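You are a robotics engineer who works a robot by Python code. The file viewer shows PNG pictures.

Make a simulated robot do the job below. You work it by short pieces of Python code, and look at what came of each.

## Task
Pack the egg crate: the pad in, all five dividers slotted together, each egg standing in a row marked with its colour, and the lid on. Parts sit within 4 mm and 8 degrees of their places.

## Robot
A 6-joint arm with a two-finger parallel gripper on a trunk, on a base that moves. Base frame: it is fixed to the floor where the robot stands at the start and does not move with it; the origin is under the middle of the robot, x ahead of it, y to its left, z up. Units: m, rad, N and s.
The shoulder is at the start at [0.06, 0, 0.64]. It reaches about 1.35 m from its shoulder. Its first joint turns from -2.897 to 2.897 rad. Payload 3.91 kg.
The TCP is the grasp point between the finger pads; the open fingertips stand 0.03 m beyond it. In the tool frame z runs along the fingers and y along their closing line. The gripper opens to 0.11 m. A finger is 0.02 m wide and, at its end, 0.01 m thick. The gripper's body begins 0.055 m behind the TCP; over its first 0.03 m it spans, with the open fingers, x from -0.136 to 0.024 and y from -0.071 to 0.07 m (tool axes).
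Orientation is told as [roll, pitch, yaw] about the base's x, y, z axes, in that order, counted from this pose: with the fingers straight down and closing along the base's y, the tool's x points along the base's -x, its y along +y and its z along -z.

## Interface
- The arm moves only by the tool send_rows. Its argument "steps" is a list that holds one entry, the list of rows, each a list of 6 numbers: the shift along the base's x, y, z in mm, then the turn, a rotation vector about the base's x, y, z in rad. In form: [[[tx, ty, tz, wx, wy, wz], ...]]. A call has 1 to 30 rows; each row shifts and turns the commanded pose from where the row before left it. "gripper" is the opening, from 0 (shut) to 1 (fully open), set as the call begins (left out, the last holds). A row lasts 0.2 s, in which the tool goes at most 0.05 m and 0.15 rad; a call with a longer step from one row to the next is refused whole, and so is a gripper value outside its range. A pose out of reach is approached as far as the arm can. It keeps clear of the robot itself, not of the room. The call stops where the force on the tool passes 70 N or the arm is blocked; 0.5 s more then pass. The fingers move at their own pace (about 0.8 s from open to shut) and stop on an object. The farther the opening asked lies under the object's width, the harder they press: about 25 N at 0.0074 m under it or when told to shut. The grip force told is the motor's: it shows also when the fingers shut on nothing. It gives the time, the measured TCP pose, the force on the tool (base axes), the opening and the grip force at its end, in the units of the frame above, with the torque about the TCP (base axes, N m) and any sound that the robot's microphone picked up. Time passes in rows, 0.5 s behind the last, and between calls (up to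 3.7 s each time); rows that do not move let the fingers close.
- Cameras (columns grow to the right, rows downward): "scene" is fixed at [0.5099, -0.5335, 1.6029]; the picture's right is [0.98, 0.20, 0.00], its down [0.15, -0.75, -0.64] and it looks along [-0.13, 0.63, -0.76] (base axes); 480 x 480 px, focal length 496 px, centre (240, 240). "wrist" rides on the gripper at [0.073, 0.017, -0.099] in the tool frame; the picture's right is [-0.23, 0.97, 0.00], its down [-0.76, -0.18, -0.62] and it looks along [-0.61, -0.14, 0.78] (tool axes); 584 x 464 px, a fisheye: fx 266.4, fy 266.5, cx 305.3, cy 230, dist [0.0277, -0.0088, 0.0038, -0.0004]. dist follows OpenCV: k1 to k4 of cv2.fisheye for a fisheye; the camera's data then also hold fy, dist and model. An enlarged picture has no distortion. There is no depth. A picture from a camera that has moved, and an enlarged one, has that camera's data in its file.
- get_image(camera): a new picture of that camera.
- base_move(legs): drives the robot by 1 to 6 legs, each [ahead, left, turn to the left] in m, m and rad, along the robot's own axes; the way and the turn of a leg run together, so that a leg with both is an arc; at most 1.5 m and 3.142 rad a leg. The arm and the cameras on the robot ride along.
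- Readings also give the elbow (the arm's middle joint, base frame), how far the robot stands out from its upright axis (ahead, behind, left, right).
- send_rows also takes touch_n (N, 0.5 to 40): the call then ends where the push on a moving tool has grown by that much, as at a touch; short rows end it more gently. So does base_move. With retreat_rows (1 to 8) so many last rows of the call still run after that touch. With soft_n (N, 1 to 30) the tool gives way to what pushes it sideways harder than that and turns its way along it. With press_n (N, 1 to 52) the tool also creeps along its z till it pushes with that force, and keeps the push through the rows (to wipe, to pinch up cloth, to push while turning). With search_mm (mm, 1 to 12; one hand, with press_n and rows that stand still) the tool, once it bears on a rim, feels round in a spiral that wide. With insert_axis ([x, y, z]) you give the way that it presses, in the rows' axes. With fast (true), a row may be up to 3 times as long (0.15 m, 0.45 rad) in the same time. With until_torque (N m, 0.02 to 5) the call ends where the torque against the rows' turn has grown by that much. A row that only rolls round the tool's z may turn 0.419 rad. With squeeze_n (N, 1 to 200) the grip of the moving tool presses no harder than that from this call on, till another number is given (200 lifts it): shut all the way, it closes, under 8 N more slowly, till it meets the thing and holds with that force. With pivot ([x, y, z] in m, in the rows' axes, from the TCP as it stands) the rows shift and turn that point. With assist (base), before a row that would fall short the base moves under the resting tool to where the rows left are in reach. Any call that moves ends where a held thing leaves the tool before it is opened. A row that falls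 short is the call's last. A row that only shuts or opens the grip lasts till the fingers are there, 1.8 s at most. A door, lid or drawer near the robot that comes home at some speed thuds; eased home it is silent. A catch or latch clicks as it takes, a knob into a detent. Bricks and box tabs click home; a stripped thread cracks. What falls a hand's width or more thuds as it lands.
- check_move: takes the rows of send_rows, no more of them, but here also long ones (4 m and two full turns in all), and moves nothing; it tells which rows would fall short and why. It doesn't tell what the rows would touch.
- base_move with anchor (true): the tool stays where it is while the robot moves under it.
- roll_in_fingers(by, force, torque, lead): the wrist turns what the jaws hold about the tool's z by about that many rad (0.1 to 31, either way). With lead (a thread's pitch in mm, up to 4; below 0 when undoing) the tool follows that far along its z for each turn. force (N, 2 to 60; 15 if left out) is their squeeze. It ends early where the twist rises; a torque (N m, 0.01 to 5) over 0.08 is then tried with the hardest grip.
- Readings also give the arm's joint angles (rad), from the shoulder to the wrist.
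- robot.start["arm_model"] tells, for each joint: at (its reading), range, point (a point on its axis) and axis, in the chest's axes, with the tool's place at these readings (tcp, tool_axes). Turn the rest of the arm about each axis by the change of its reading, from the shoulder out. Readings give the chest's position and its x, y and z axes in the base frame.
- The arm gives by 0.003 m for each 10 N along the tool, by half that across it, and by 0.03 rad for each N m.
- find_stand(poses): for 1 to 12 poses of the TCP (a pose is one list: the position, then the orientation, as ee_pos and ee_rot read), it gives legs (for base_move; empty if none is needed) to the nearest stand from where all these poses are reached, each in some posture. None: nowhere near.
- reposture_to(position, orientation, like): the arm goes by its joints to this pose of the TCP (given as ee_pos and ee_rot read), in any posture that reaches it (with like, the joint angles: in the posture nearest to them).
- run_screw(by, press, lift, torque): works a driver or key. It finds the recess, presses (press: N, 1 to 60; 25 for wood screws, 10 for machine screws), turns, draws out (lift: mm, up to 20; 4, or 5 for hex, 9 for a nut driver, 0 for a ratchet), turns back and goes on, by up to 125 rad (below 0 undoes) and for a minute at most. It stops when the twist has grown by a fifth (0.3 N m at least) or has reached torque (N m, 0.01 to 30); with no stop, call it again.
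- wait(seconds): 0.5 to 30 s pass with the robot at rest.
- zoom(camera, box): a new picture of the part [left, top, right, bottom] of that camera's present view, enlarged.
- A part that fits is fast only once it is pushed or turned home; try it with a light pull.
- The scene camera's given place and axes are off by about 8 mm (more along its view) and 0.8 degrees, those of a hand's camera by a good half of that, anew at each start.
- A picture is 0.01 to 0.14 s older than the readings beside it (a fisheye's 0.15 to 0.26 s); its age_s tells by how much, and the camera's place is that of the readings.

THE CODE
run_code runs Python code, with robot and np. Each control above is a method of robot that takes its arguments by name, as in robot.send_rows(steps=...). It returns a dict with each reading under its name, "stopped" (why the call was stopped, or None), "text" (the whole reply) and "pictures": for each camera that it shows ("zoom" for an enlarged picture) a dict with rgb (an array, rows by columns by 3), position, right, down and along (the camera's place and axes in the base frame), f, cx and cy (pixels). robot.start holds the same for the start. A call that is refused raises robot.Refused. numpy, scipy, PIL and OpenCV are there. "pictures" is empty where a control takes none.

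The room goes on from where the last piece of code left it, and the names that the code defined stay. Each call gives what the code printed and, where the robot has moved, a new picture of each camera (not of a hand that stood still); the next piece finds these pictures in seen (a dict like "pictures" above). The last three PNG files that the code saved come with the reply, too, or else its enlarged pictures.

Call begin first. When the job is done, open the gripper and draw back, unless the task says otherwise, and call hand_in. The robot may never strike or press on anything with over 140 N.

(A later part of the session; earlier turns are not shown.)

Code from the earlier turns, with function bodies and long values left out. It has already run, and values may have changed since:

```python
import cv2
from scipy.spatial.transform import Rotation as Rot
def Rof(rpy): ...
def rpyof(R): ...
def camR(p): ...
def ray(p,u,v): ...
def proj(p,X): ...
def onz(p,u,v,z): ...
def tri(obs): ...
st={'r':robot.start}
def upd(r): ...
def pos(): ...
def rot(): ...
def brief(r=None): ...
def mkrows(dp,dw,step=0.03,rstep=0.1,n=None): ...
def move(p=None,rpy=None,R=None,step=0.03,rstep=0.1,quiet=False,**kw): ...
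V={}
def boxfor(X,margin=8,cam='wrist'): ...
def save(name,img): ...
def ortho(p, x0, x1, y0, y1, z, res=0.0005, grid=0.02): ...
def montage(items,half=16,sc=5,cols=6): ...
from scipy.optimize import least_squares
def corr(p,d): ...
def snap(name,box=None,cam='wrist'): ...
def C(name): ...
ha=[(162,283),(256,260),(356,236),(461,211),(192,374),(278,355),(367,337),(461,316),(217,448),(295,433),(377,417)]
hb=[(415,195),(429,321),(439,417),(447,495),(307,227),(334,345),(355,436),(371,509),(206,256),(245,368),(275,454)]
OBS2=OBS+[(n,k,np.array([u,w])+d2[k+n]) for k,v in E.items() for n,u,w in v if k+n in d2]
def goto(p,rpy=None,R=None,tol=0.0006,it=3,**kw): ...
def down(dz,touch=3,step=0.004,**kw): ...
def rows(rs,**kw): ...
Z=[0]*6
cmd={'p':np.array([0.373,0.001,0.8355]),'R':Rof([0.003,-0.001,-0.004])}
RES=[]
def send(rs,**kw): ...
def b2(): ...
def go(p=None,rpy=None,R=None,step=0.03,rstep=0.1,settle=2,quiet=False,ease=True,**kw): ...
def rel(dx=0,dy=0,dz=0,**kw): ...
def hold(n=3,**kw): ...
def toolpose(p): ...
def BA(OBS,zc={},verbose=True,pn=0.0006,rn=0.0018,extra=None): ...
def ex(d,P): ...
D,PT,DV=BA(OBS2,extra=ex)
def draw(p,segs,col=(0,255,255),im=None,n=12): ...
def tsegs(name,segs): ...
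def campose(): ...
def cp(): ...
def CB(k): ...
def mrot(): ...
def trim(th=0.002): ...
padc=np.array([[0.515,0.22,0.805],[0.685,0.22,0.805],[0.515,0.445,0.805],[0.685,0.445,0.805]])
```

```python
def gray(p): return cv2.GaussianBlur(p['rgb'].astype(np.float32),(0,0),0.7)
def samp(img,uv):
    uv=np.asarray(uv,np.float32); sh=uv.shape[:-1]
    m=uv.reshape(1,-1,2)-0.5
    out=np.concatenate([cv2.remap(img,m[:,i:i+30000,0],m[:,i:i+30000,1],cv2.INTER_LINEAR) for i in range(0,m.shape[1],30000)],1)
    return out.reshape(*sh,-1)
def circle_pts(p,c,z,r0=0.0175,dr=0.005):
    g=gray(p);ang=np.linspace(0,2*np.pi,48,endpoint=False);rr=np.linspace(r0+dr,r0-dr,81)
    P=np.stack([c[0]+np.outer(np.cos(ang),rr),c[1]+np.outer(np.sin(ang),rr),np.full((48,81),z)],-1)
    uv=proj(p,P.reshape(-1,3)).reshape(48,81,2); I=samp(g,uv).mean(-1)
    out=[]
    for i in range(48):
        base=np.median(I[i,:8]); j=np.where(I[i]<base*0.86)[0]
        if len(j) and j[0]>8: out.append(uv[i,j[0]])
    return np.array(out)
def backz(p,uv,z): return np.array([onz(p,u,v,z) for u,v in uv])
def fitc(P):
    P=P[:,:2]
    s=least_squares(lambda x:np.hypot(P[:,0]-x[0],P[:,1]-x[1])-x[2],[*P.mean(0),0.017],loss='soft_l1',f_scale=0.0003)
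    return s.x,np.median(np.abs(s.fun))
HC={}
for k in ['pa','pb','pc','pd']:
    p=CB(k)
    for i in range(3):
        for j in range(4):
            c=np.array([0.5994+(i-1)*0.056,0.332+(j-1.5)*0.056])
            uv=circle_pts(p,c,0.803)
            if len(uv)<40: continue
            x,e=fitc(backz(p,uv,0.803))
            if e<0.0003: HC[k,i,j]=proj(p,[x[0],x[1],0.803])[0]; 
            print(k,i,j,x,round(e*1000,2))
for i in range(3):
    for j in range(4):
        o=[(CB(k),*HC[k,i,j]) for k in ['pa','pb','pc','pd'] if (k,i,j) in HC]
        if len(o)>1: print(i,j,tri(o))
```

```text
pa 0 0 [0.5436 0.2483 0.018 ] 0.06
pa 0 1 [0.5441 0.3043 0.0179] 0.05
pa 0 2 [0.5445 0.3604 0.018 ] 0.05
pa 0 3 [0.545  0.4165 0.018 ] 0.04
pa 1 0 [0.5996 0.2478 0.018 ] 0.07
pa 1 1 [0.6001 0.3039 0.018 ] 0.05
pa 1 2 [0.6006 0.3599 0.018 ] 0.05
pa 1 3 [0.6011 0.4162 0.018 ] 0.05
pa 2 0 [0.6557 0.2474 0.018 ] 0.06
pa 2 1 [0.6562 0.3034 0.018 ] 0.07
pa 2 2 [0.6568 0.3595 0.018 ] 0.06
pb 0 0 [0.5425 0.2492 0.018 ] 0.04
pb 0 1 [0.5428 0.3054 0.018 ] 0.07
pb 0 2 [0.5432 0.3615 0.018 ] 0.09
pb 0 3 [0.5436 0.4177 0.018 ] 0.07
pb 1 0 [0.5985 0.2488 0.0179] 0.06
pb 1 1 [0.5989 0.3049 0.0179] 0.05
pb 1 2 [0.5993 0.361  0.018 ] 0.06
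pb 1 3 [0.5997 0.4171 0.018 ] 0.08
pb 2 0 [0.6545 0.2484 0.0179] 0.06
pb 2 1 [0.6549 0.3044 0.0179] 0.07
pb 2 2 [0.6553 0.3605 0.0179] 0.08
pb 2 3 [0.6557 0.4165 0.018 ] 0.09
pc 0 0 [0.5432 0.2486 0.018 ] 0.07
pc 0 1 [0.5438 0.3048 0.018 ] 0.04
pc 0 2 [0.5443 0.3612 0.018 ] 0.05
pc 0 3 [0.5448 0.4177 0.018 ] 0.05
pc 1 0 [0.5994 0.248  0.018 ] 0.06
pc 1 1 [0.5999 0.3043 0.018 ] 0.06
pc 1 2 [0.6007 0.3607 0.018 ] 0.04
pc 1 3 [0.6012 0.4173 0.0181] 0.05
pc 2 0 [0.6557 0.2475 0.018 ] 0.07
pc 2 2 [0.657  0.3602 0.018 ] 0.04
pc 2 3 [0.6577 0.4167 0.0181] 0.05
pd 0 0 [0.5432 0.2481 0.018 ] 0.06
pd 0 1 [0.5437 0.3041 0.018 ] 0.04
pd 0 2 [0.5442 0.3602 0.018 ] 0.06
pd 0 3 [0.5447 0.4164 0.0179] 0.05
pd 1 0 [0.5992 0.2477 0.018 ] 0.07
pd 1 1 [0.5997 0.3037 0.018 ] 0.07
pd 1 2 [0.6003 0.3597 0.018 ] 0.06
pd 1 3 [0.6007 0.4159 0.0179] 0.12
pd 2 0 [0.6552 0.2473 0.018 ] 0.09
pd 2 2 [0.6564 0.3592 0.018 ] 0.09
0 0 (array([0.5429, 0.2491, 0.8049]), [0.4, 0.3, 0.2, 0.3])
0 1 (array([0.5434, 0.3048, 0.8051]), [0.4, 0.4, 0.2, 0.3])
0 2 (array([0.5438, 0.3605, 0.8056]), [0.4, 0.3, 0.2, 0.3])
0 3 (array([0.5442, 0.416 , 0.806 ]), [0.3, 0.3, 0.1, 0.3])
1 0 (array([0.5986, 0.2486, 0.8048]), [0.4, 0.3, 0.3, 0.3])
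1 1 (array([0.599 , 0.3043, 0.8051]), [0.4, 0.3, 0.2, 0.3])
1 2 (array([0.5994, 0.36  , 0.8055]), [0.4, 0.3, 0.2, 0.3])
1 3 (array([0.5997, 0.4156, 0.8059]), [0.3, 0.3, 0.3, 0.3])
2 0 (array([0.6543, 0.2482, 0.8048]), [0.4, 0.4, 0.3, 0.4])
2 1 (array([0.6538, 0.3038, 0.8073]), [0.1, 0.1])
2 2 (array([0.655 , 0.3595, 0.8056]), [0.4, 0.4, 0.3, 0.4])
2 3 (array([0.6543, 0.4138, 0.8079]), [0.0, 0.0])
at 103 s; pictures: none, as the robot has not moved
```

```python
go([0.5995,0.332,0.90],gripper=0.0)
go([0.5995,0.332,0.85],settle=3)
s=snap('pe')
rel(dz=-25,step=0.002,touch_n=2,settle=0,ease=False)
hold()
rel(dz=-1);cp()
s=snap('pf')
rel(dz=1);cp()
rel(dz=15)
```

```text
t 104.6 cmd [0.5995 0.332  0.9   ] err [-1.  -0.8  1.7] rot [-0.003, -0.01, -0.004] F [-0.2, -0.36, -0.1] T [-0.03, -0.02, 0.0] w 0.0 ff 19.9  
t 105.7 cmd [0.5995 0.332  0.85  ] err [-1.7 -2.8 -1.8] rot [-0.005, -0.01, -0.004] F [-0.09, 0.01, -0.61] T [-0.01, -0.01, 0.0] w 0.0 ff 19.8  
t 107.9 cmd [0.5995 0.332  0.8383] err [-0.9 -1.2  0. ] rot [-0.003, -0.01, -0.004] F [0.3, 1.4, 1.2] T [0.07, -0.01, -0.04] w 0.0 ff 19.5 STOP stopped in row 8: the force on the tool changed by as much as was asked; the commanded pose now lies on the row's line, as far along as the tool got 
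t 108.6 cmd [0.5995 0.332  0.8383] err [-0.9 -1.3  0. ] rot [-0.003, -0.01, -0.004] F [0.33, 0.9, 1.28] T [0.07, 0.0, 0.02] w 0.0 ff 19.7  
t 109.3 cmd [0.5995 0.332  0.8373] err [-0.5 -1.5  0.6] rot [-0.005, -0.008, -0.004] F [-1.3, -0.24, 1.3] T [-0.01, -0.01, 0.01] w 0.0 ff 19.5  
   cmd [0.5995 0.332  0.8373] cam-cmd [-1.6 -1.1  0.3] ee-cmd [-0.5 -1.5  0.6] rot [-0.0041 -0.007  -0.0048] [-0.005, -0.008, -0.004]
t 110.0 cmd [0.5995 0.332  0.8383] err [-1.5 -0.7 -0.2] rot [-0.005, -0.01, -0.004] F [0.45, -0.36, -0.32] T [-0.01, -0.01, -0.03] w 0.0 ff 19.8  
   cmd [0.5995 0.332  0.8383] cam-cmd [-0.5 -0.6  1. ] ee-cmd [-1.5 -0.7 -0.2] rot [-0.0063 -0.0077 -0.0029] [-0.005, -0.01, -0.004]
t 110.9 cmd [0.5995 0.332  0.8533] err [-1.   0.5  1.1] rot [-0.005, -0.01, -0.004] F [-0.29, 0.09, 0.0] T [-0.02, -0.01, 0.01] w 0.0 ff 19.8
at 111 s; pictures: scene, wrist
```

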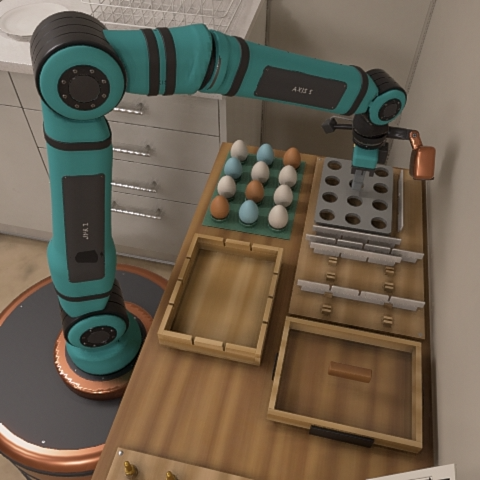

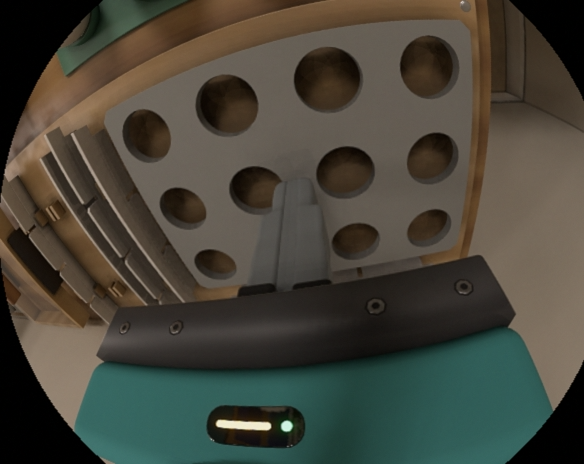

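```python
s=snap('pg',[200,30,480,280])
def circ(c,r,z,n=40):
    a=np.linspace(0,2*np.pi,n+1);P=np.c_[c[0]+r*np.cos(a),c[1]+r*np.sin(a),np.full(n+1,z)]
    return list(zip(P[:-1],P[1:]))
im=s['rgb'].copy();cs={}
for i,j in [(0,1),(0,2),(0,3),(1,2),(1,3)]:
    c=np.array([0.5994+(i-1)*0.055,0.332+(j-1.5)*0.055])
    x,e=fitc(backz(s,circle_pts(s,c,0.8085),0.8085));print(i,j,x,e)
    if j==3:
        im=draw(s,circ(x,x[2],0.8085-0.012),(255,255,0),im,n=2)
save('m',cv2.resize(im,None,fx=1.5,fy=1.5))
save('o1',ortho(CB('pa'),0.505,0.715,0.21,0.455,0.8085,res=0.00025))
z=robot.zoom(camera='scene',box=[305,180,405,280])
```

```text
0 1 [0.545  0.3067 0.0173] 6.179091187472757e-05
0 2 [0.5455 0.3608 0.0173] 3.1764071245754186e-05
0 3 [0.5461 0.4152 0.0173] 4.57614782373196e-05
1 2 [0.5997 0.3605 0.0173] 6.595301499776919e-05
1 3 [0.6003 0.4147 0.0173] 4.7233635260376244e-05
at 111 s; pictures: m.png, o1.png
```

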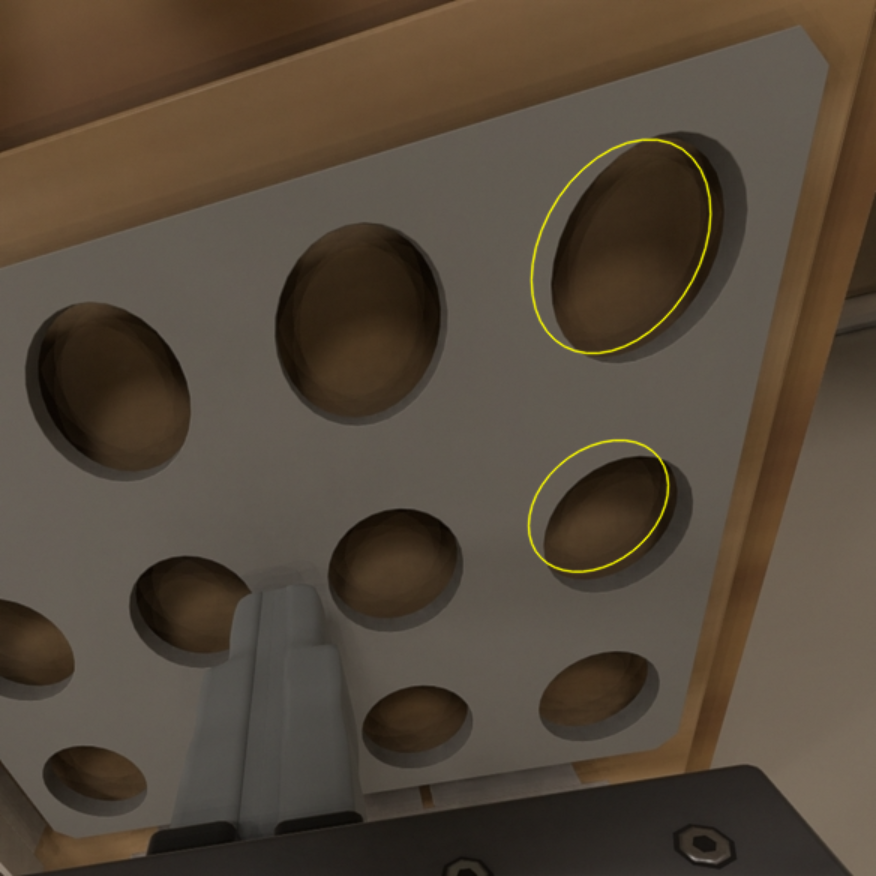

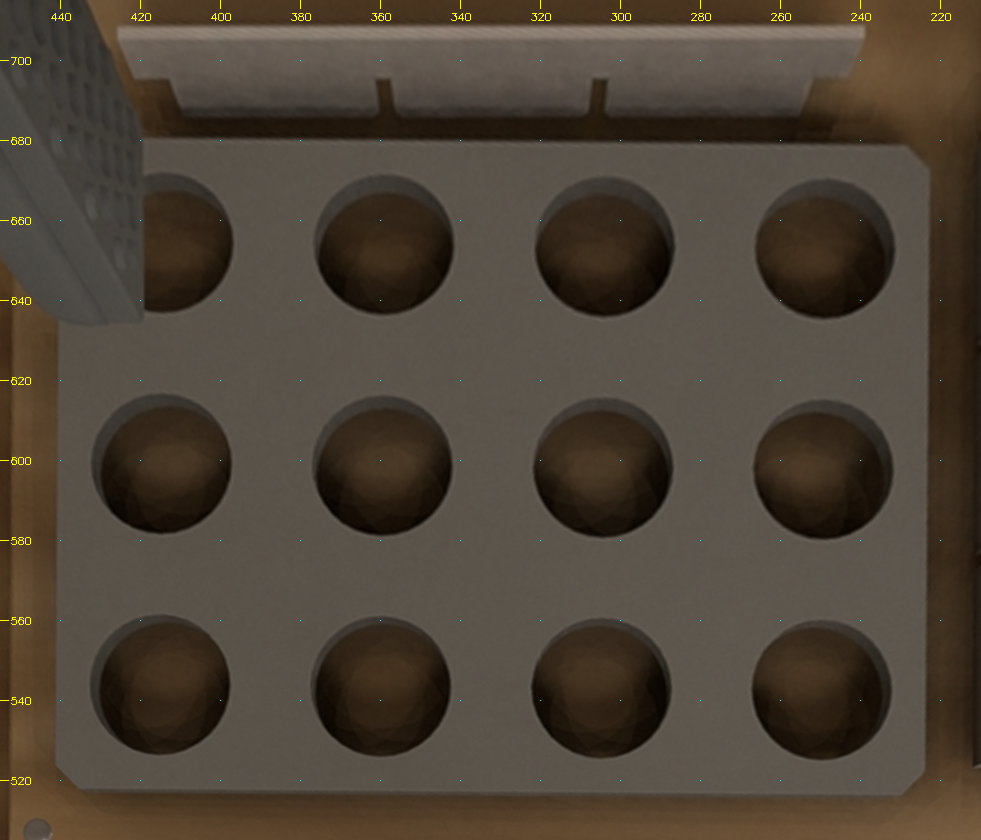

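```python
trim()
go([0.5995,0.3325,0.85],gripper=0.41,settle=5)
s=snap('ph')
def holes_fit(s,c0,z,yaw=0,ids=None,verbose=False):
    out=[];mod=[]
    Rz=Rot.from_euler('z',yaw).as_matrix()[:2,:2]
    for i in range(3):
        for j in range(4):
            m=np.array([(i-1)*0.055,(j-1.5)*0.055]);c=np.array(c0)+Rz@m
            uv=circle_pts(s,c,z)
            if len(uv)<36: continue
            x,e=fitc(backz(s,uv,z))
            if e<0.00025 and abs(x[2]-0.0176)<0.0015: out.append(proj(s,[x[0],x[1],z])[0]);mod.append([*m,0])
    out=np.array(out);mod=np.array(mod)
    def f(x): return np.r_[(proj(s,Rot.from_euler('xyz',x[3:]).apply(mod)+x[:3])-out).ravel()/0.2,x[3:5]/0.02]
    r=least_squares(f,[*c0,z,0,0,yaw],loss='soft_l1')
    print('pad',len(out),r.x,'rms',np.sqrt(np.mean(r.fun**2))*0.2)
    return r.x
x=holes_fit(s,[0.5995,0.3325],0.808)
t,Rt=toolpose(V['ph']);print('tool',t,rpyof(Rt),'rel',x[:3]-t)
```

```text
trim [-0.0044 -0.0085 -0.0039] -> [0.0012 0.0031 0.0053]
t 112.8 cmd [0.5995 0.3325 0.85  ] err [-2.3  0.8 -0.8] rot [-0.001, 0.003, 0.005] F [-0.09, -0.11, -0.21] T [0.03, -0.03, -0.04] w 0.0446 ff 0.2  
pad 10 [ 0.6004  0.333   0.8059  0.0061  0.0026 -0.0072] rms 0.10401755770299828
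tool [0.5985 0.3322 0.8489] [0.0013 0.0055 0.0065] rel [ 0.0019  0.0007 -0.0431]
at 113 s; pictures: scene, wrist
```

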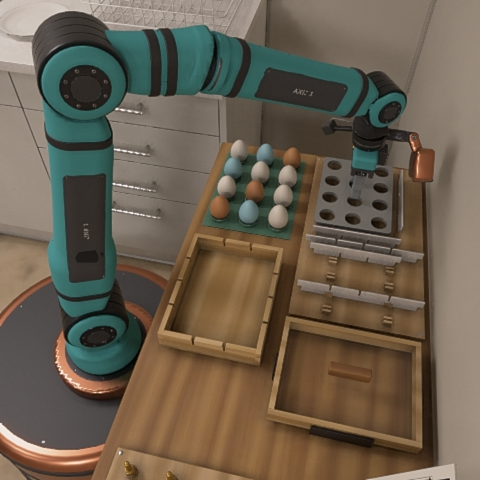

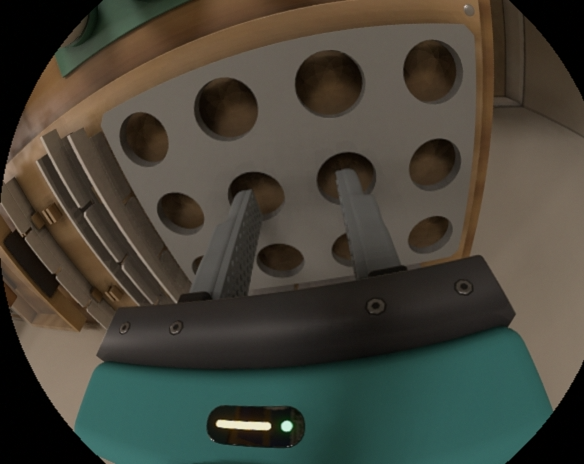

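```python
def trim(th=0.003,g=0.5,it=2):
    for i in range(it+1):
        e=Rot.from_matrix(mrot()@cmd['R'].T).as_rotvec()
        if np.abs(e).max()<=th or i==it: break
        e[np.abs(e)<th*0.7]=0
        Rk=cmd['R'].copy(); send([[0,0,0,*(-e*g)],Z,Z]); cmd['R']=Rk
    print('trim',i,e)
go([0.601,0.333,0.848],[0,0,-0.004]); trim()
go([0.601,0.333,0.827],step=0.003,touch_n=3,ease=False)
s=snap('pi');x=holes_fit(s,[0.6,0.333],0.807)
t,Rt=toolpose(V['pi']);print('tool',t,rpyof(Rt),'rel',x[:3]-t)
```

```text
t 113.5 cmd [0.601 0.333 0.848] err [-1.8  0.8  0.3] rot [-0.002, 0.005, -0.004] F [0.7, 0.23, -0.31] T [-0.02, -0.01, 0.0] w 0.0446 ff 0.0  
trim 2 [-0.0012 -0.0032  0.0018]
t 117.2 cmd [0.601 0.333 0.827] err [-1.1 -2.2  0.1] rot [-0.001, -0.003, -0.003] F [0.18, 0.06, -0.06] T [-0.02, 0.02, 0.0] w 0.0446 ff 0.0  
pad 8 [ 0.5997  0.3334  0.8058  0.0051 -0.0036 -0.0094] rms 0.12014403897302772
tool [0.6003 0.3318 0.8271] [ 0.0003 -0.0036 -0.0041] rel [-0.0006  0.0017 -0.0213]
at 117 s; pictures: scene, wrist
```

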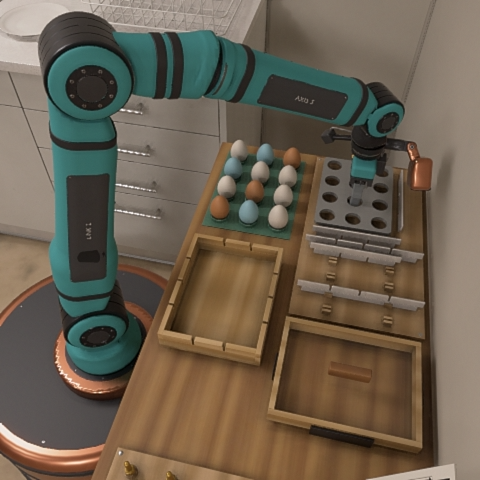

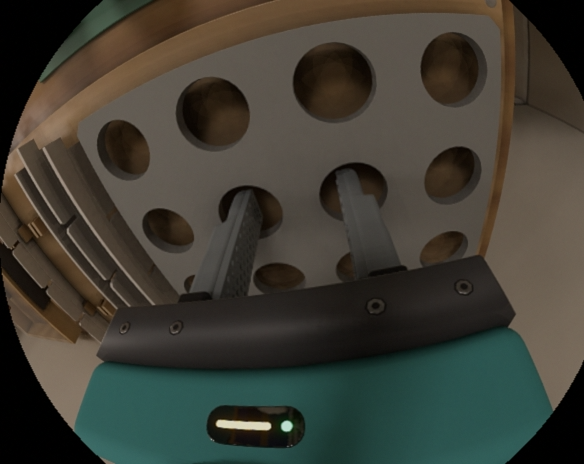

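```python
rel(dy=1.2,dz=-1.5,touch_n=3)
hold(8,gripper=0.0,squeeze_n=15)
hold(3)
rel(dz=10,step=0.003)
s=snap('pj');x=holes_fit(s,[0.6,0.333],0.816)
t,Rt=toolpose(V['pj']);print('tool',t,rpyof(Rt),'rel',x[:3]-t)
```

```text
t 118.0 cmd [0.601  0.3342 0.8255] err [-1.6 -1.5  1. ] rot [-0.001, -0.003, -0.003] F [0.17, 0.02, 0.4] T [-0.01, 0.01, -0.04] w 0.0446 ff 0.1  
t 120.6 cmd [0.601  0.3342 0.8255] err [ 0.1 -1.   0.2] rot [-0.004, 0.002, -0.002] F [-0.27, 0.2, 0.79] T [0.13, 0.08, 0.01] w 0.0246 ff 13.9  
t 121.3 cmd [0.601  0.3342 0.8255] err [ 0.1 -0.9  0.2] rot [-0.004, 0.004, -0.002] F [-0.23, -0.05, 1.21] T [0.05, 0.06, -0.01] w 0.0246 ff 14.2  
t 123.0 cmd [0.601  0.3342 0.8355] err [-0.3 -0.4  0.3] rot [-0.004, 0.004, -0.002] F [0.06, 0.09, -0.77] T [0.0, -0.01, -0.01] w 0.0246 ff 14.0  
pad 8 [ 0.5993  0.3332  0.8157  0.0036  0.0001 -0.0035] rms 0.2916266244691314
tool [0.5999 0.3337 0.8355] [-0.004   0.0022 -0.0026] rel [-0.0007 -0.0005 -0.0198]
at 123 s; pictures: scene, wrist
```

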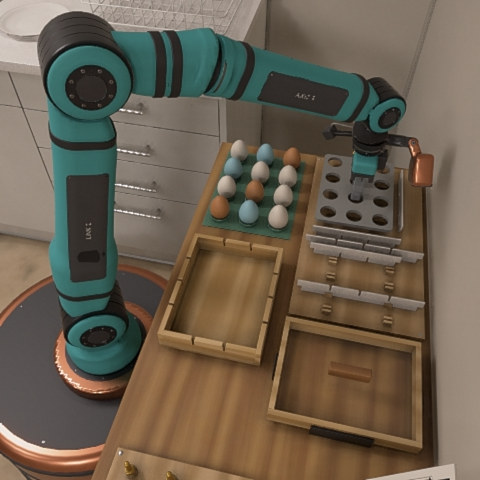

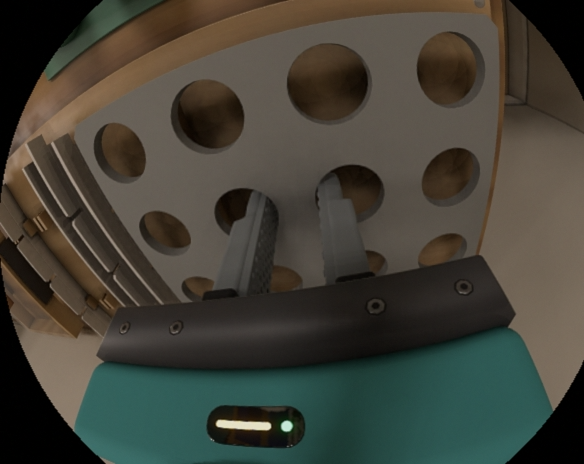

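```python
rel(dz=100,step=0.015)
z=robot.zoom(camera='scene',box=[300,110,440,250])
s=snap('pk');x=holes_fit(s,[0.6,0.333],0.916)
t,Rt=toolpose(V['pk']);print('tool',t,rpyof(Rt),'rel',x[:3]-t)
```

```text
t 125.3 cmd [0.601  0.3342 0.9355] err [-1.7  0.3 -0.4] rot [-0.004, 0.004, -0.002] F [-0.09, 0.0, -0.73] T [0.01, 0.01, 0.03] w 0.0246 ff 14.0  
pad 2 [ 0.5989  0.3333  0.9157  0.     -0.     -0.0023] rms 7.6767119599067e-13
tool [0.5997 0.334  0.936 ] [-0.0038  0.0031 -0.0014] rel [-0.0008 -0.0007 -0.0203]
at 125 s; pictures: scene, wrist, 187_zoom.png
```

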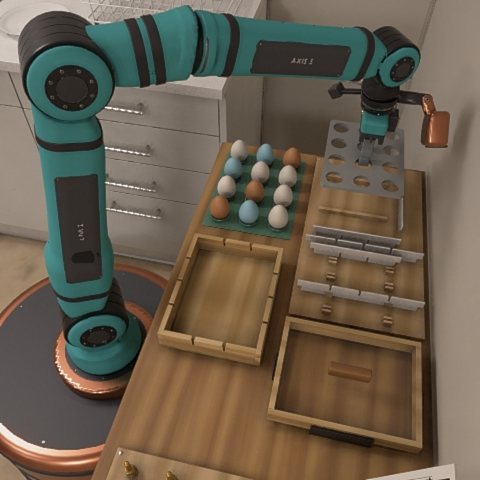

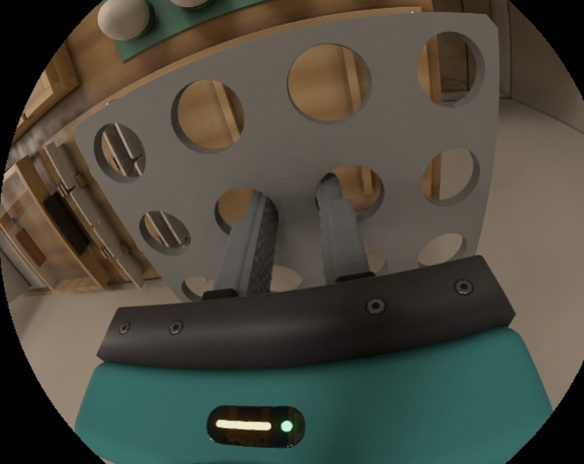

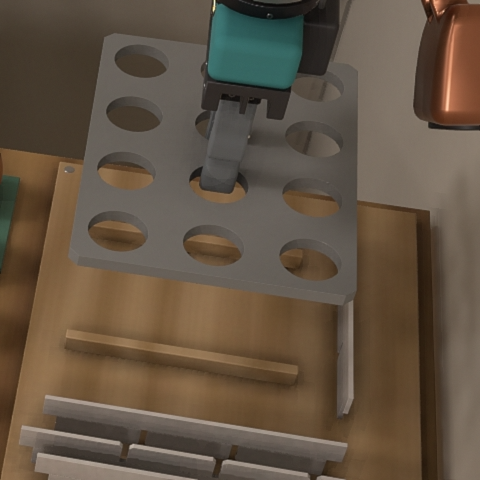

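```python
CC=np.mean([PT['cr'+c] for c in 'ABCD'],0); CY=-0.0074; print(CC)
go([0.3735,0.0,0.9355],[0,0,-0.007],step=0.02)
go([0.3735,0.0,0.862],step=0.01,settle=3); trim()
s=snap('pl')
def rect(hx,hy,z=0): 
    P=np.array([[-hx,-hy,z],[-hx,hy,z],[hx,hy,z],[hx,-hy,z]]); return [(P[i],P[(i+1)%4]) for i in range(4)]
def xf(segs,x):
    R=Rot.from_euler('xyz',x[3:6]).as_matrix(); return [(R@np.array(a)+x[:3],R@np.array(b)+x[:3]) for a,b in segs]
CR=np.r_[CC,0,0,CY]
def up(p,k=2):
    q=dict(p);q['rgb']=cv2.resize(p['rgb'],None,fx=k,fy=k,interpolation=cv2.INTER_CUBIC)
    for a in ('f','fy','cx','cy'):
        if a in q: q[a]=p[a]*k
    return q
u=up(s)
save('m',draw(u,xf(rect(0.0915,0.119)+rect(0.0825,0.11),CR),n=40))
```

```text
[ 0.3725 -0.0007  0.826 ]
t 130.8 cmd [0.3735 0.     0.9355] err [-0.7 -0.6  1. ] rot [-0.004, 0.002, -0.002] F [-0.4, -0.07, -0.4] T [0.02, 0.01, 0.02] w 0.0246 ff 13.5  
t 133.5 cmd [0.3735 0.     0.862 ] err [0.1 0.9 0.5] rot [-0.004, 0.002, -0.002] F [-0.09, -0.18, -0.82] T [-0.02, 0.0, -0.01] w 0.0246 ff 14.0  
trim 2 [ 0.0057  0.004  -0.0054]
at 135 s; pictures: scene, wrist, m.png
```

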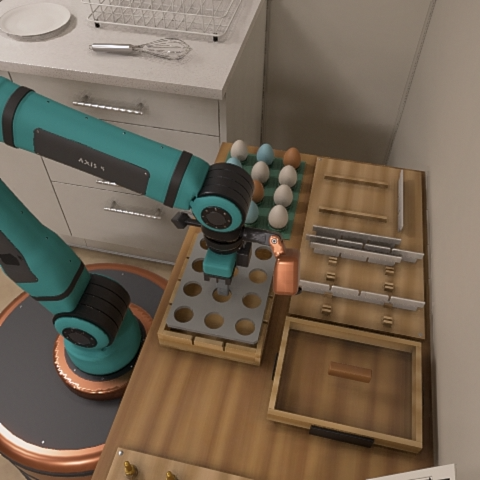

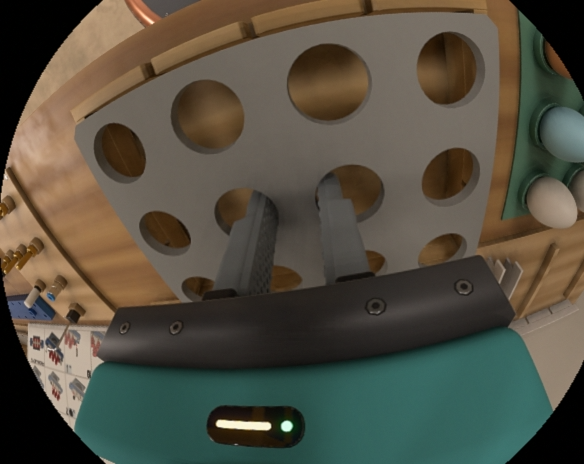

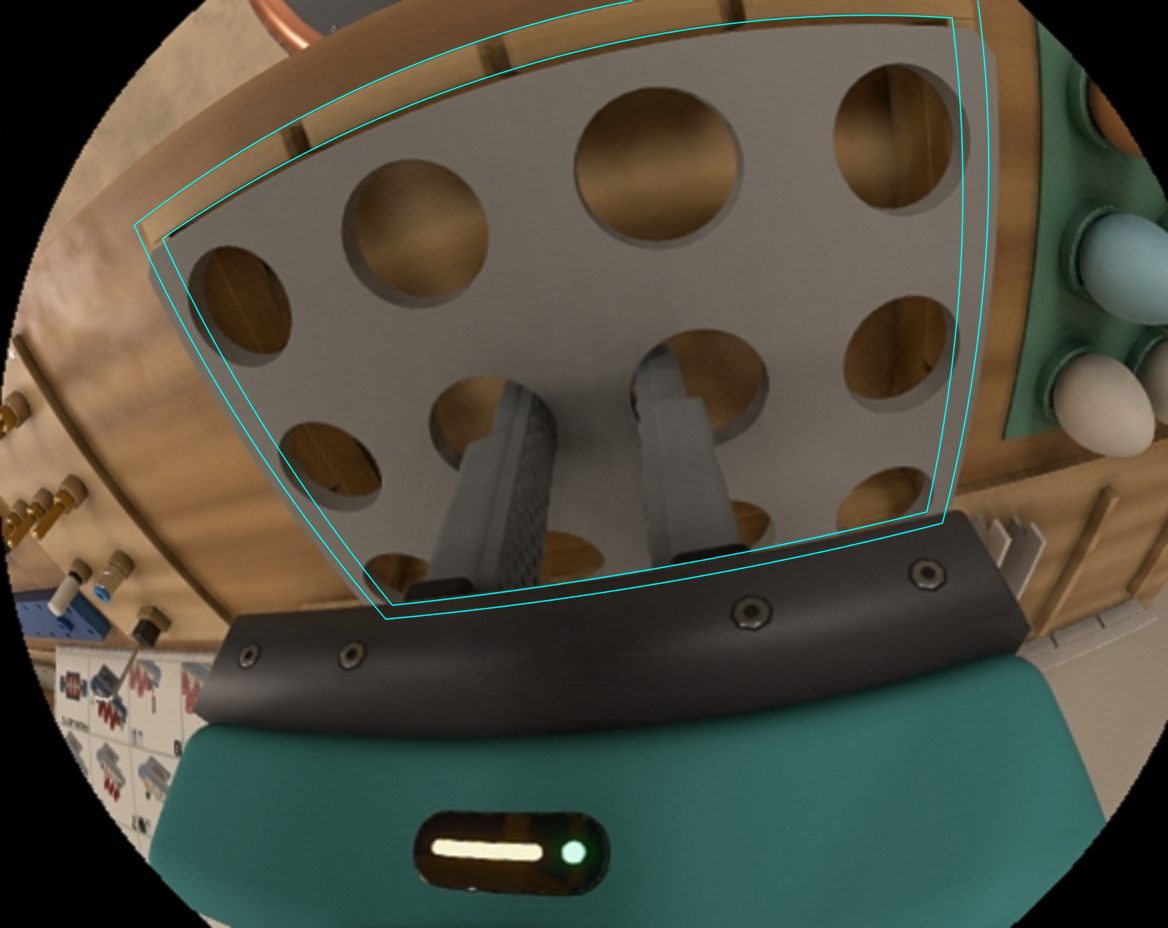

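```python
def edgefit(p,segs,x0,dofs=(0,1,5),w=4,n=None,pol=None,minG=2.0,prior=None,mask=None,iters=3,verbose=True,spacing=0.004):
    g=cv2.GaussianBlur(p['rgb'].astype(np.float32),(0,0),0.6)
    H,W=g.shape[:2]
    M=[];T=[];S=[]
    for k,(a,b) in enumerate(segs):
        a=np.array(a,float);b=np.array(b,float);L=np.linalg.norm(b-a);m=max(1,int(L/spacing))
        for s_ in (np.arange(m)+0.5)/m: M.append(a+(b-a)*s_);T.append((b-a)/L);S.append(k)
    M=np.array(M);T=np.array(T);x=np.array(x0,float);dofs=list(dofs)
    for it in range(iters):
        R=Rot.from_euler('xyz',x[3:6]);P=R.apply(M)+x[:3]
        uv=proj(p,P);t=proj(p,P+R.apply(T)*0.0005)-uv;t/=np.linalg.norm(t,axis=1)[:,None];nn=np.c_[-t[:,1],t[:,0]]
        ww=w if it==0 else max(2,w/2)
        o=np.arange(-ww-1,ww+1.01,0.25)
        I=np.mean([samp(g,uv[:,None]+nn[:,None]*o[None,:,None]+t[:,None]*k) for k in (-1.5,0,1.5)],0)
        G=np.linalg.norm(I[:,4:]-I[:,:-4],axis=-1);oo=o[2:-2]
        j=G.argmax(1);ok=(G.max(1)>minG)&(j>0)&(j<len(oo)-1)&(uv[:,0]>ww+2)&(uv[:,0]<W-ww-2)&(uv[:,1]>ww+2)&(uv[:,1]<H-ww-2)
        if mask is not None: ok&=mask(uv)
        q=uv+nn*oo[j][:,None]
        xi=x.copy()
        def f(y):
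            xx=xi.copy();xx[dofs]=y
            r=((proj(p,Rot.from_euler('xyz',xx[3:6]).apply(M[ok])+xx[:3])-q[ok])*nn[ok]).sum(1)/0.4
            pr=np.array([0.005]*3+[0.03]*3) if prior is None else np.array(prior)
            return np.r_[r,(xx-x0)[dofs]/pr[dofs]]
        s_=least_squares(f,x[dofs],loss='cauchy',x_scale=0.001);x[dofs]=s_.x
    r=s_.fun[:ok.sum()]*0.4
    if verbose: print('fit',x,'n',ok.sum(),'inl',(np.abs(r)<0.7).sum(),'med',round(float(np.median(np.abs(r))),2))
    return x
PADH=sum([circ(((i-1)*0.055,(j-1.5)*0.055),0.0176,0,24) for i in range(2) for j in range(4) if not(i==1 and j in(1,2))],[])
PADO=[([-0.0812,-0.1,0],[-0.0812,0.1,0]),([-0.074,0.1087,0],[0.06,0.1087,0]),([-0.074,-0.1087,0],[0.06,-0.1087,0])]
t,Rt=toolpose(V['pl']);print(t,rpyof(Rt))
xp=edgefit(s,PADH+PADO,np.r_[t+[-0.0007,-0.0005,-0.02],0.01,0,-0.012],dofs=range(6))
u=up(s);save('m',draw(u,xf(PADH+PADO,xp),n=10))
save('o1',np.vstack([ortho(s,0.27,0.32,-0.13,0.13,0.826,res=0.00025),ortho(s,0.27,0.32,-0.13,0.13,xp[2],res=0.00025)]))
z=robot.zoom(camera='scene',box=[150,220,300,370])
```

```text
[ 0.3748 -0.0002  0.8614] [ 0.0054  0.0051 -0.0127]
fit [ 0.3743 -0.0004  0.8414  0.0133  0.004  -0.0138] n 254 inl 248 med 0.24
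at 135 s; pictures: m.png, o1.png
```

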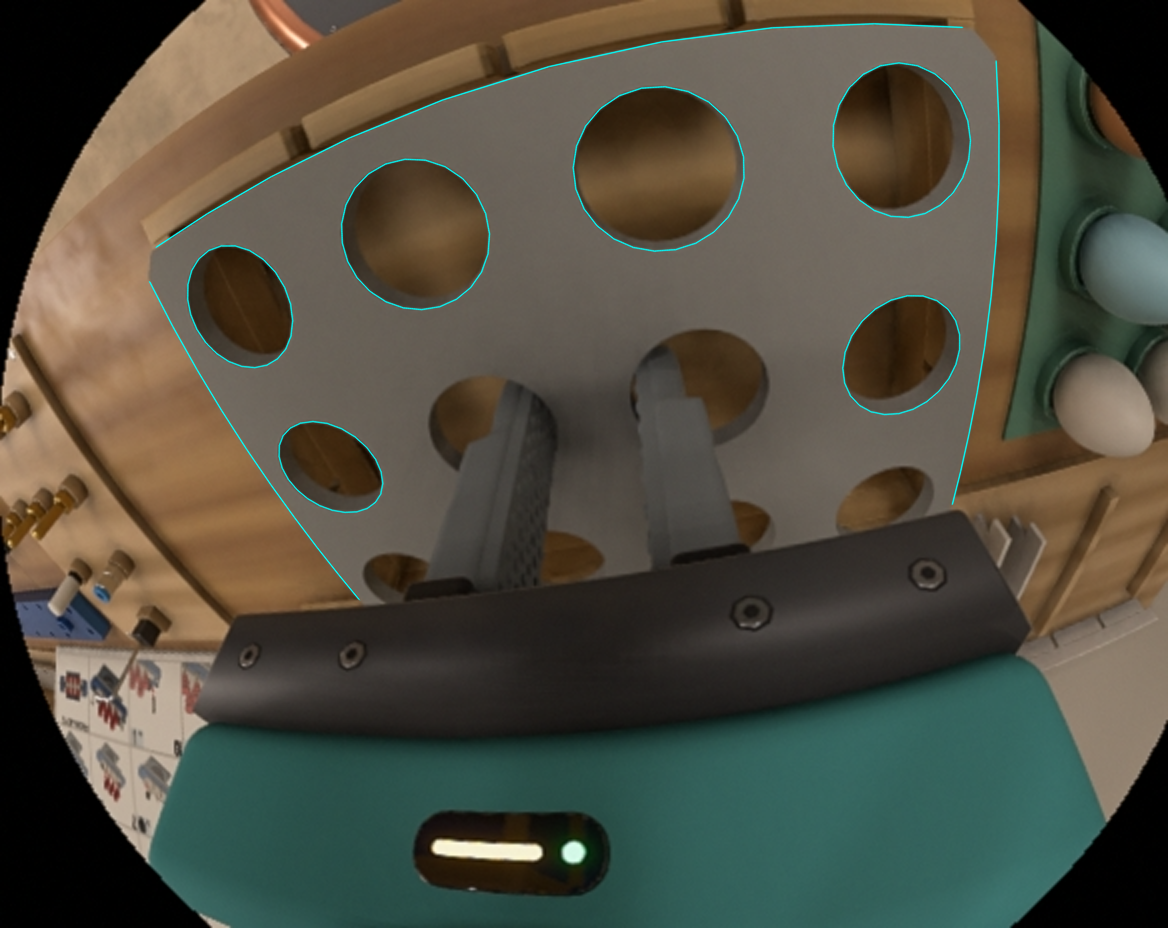

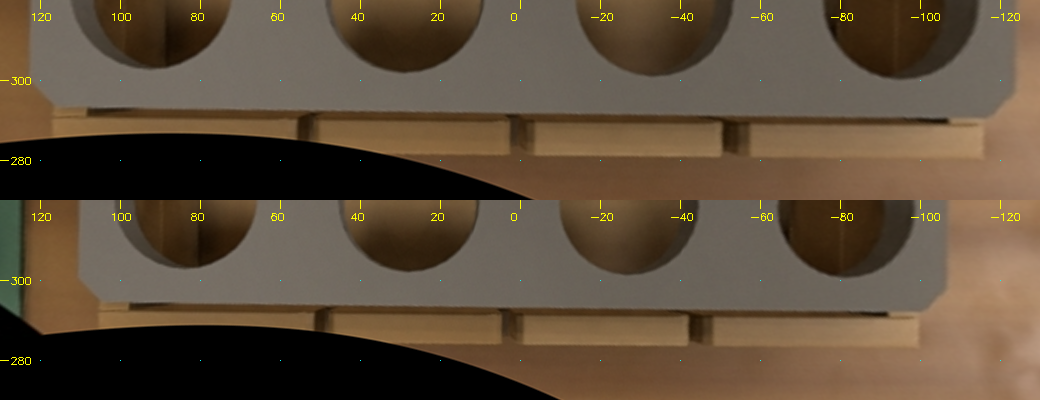

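```python
OBS3=list(OBS2)
PADH2=sum([circ(((i-1)*0.055,(j-1.5)*0.055),0.0176,0,24) for i in range(3) for j in range(4)],[])
for k in ['pa','pb','pc','pd','pe','pg','ph','pi']:
    p=C(k); z0=0.8085 if k in('pa','pb','pc','pd') else 0.806
    x=edgefit(p,PADH2,np.r_[0.5998,0.3325,z0,0,0,-0.008],dofs=range(6),w=5)
    for i in (0,1):
        for j in (0,3):
            X=Rot.from_euler('xyz',x[3:]).apply([(i-1)*0.055,(j-1.5)*0.055,0])+x[:3]
            uv=proj(p,X)[0]
            if 0<uv[0]<584 and 0<uv[1]<p['rgb'].shape[0]: OBS3.append((k,'h%d%d'%(i,j),uv))
def ex(d,P):
    zs=np.array([P[k][2] for k in P if k[0] in 'LS'])
    return np.r_[[(P['cr'+c][2]-0.826)/0.0005 for c in 'ABCD'],(zs-zs.mean())/0.0005,[(P[k][2]-0.8085)/0.0005 for k in P if k[0]=='h']]
for k in ['f0','f1','f2']:
    save(k,draw(up(C(k)),xf(rect(0.0915,0.119)+rect(0.0825,0.11),CR),n=40))
D2,PT2,DV2=BA(OBS3,extra=ex,pn=0.0008)
print({k:np.round(v*1000,1).tolist() for k,v in DV2.items()})
```

```text
fit [ 0.5984  0.332   0.8095  0.0042 -0.0024 -0.0081] n 281 inl 273 med 0.24
fit [ 0.599   0.3314  0.809  -0.0016  0.0046 -0.0073] n 285 inl 272 med 0.22
fit [ 0.5983  0.3315  0.8083  0.005  -0.0001 -0.0084] n 275 inl 263 med 0.03
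fit [ 0.5983  0.3333  0.8076  0.0042  0.0018 -0.0084] n 261 inl 246 med 0.03
fit [ 0.5998  0.3323  0.8064  0.0039  0.0007 -0.0089] n 261 inl 251 med 0.23
fit [ 0.6006  0.333   0.8064  0.0048  0.0018 -0.009 ] n 228 inl 221 med 0.04
fit [ 0.6006  0.333   0.8059  0.006   0.0024 -0.0074] n 256 inl 242 med 0.24
fit [ 0.5998  0.3335  0.8057  0.0049 -0.0006 -0.0094] n 249 inl 232 med 0.23
cost 82.58156019581837 n 104
d [ 0.0029 -0.0006  0.0015  0.0084  0.0053  0.0059] sd [0.0006 0.0005 0.0007 0.0016 0.0022 0.0024]
L1a [0.506  0.0538 0.8181] [0.0008 0.0007 0.001 ]
L1b [0.7443 0.0538 0.8186] [0.001  0.0008 0.001 ]
L2a [0.5063 0.1739 0.8184] [0.0006 0.0006 0.0009]
L2b [0.7438 0.1727 0.819 ] [0.0008 0.0007 0.0009]
S1a [0.5181 0.1539 0.8184] [0.0006 0.0006 0.001 ]
S1b [0.7009 0.1534 0.8189] [0.0007 0.0006 0.0009]
S2a [0.5173 0.2022 0.8182] [0.0005 0.0005 0.0008]
S2b [0.6998 0.2017 0.819 ] [0.0006 0.0006 0.0009]
S3a [0.702  0.2411 0.8186] [0.0007 0.0006 0.001 ]
S3b [0.7019 0.4238 0.8187] [0.0008 0.0008 0.0009]
crA [ 0.2789 -0.1204  0.8261] [0.0006 0.0006 0.0004]
crB [0.281  0.1203 0.8261] [0.0006 0.0006 0.0004]
crC [0.4664 0.119  0.826 ] [0.0007 0.0006 0.0005]
crD [ 0.4641 -0.1223  0.8261] [0.0007 0.0007 0.0005]
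h00 [0.5431 0.2494 0.8083] [0.0005 0.0005 0.0004]
h03 [0.5448 0.4167 0.8086] [0.0006 0.0006 0.0004]
h10 [0.5988 0.2489 0.8083] [0.0005 0.0005 0.0004]
h13 [0.6006 0.4161 0.8086] [0.0006 0.0006 0.0004]
{'c1z': [1.6, -0.8, -0.8, 1.8, 2.2, 1.8], 'ca': [0.0, -0.2, 0.8, -0.4, -0.6, 0.4], 'cb': [-0.0, -0.4, -0.7, 1.1, -0.4, 0.1], 'cc': [0.4, 0.2, 0.0, -0.3, 0.7, -0.4], 'cd': [0.3, 0.4, 0.0, -0.2, 0.6, -0.6], 'ce': [-0.3, -0.5, 0.5, 0.4, -0.4, -0.9], 'pa': [0.4, -0.0, 0.2, 0.1, 0.6, -0.3], 'pb': [-0.1, 0.3, 0.6, -0.7, -0.1, 0.4], 'pc': [0.4, 0.1, 0.8, -0.5, 0.1, 0.1], 'pd': [0.3, 0.6, 0.3, -0.8, 0.4, 0.1], 'pe': [0.2, -0.0, -0.3, 0.1, 0.3, -0.2], 'pg': [-0.5, -0.5, -0.7, 0.4, -0.2, -0.8], 'ph': [-0.5, -0.3, -1.0, 0.4, -0.6, -0.1], 'pi': [-0.8, 0.3, -0.5, -0.1, -0.5, -0.9], 'ra': [-1.0, 0.3, 0.1, -0.2, 0.6, -4.1], 'rb': [-0.2, 0.1, 0.3, 0.2, -3.0, 6.3], 'rb2': [-0.1, 0.4, 0.4, -0.8, 0.8, -0.6]}
at 135 s; pictures: f0.png, f1.png, f2.png
```

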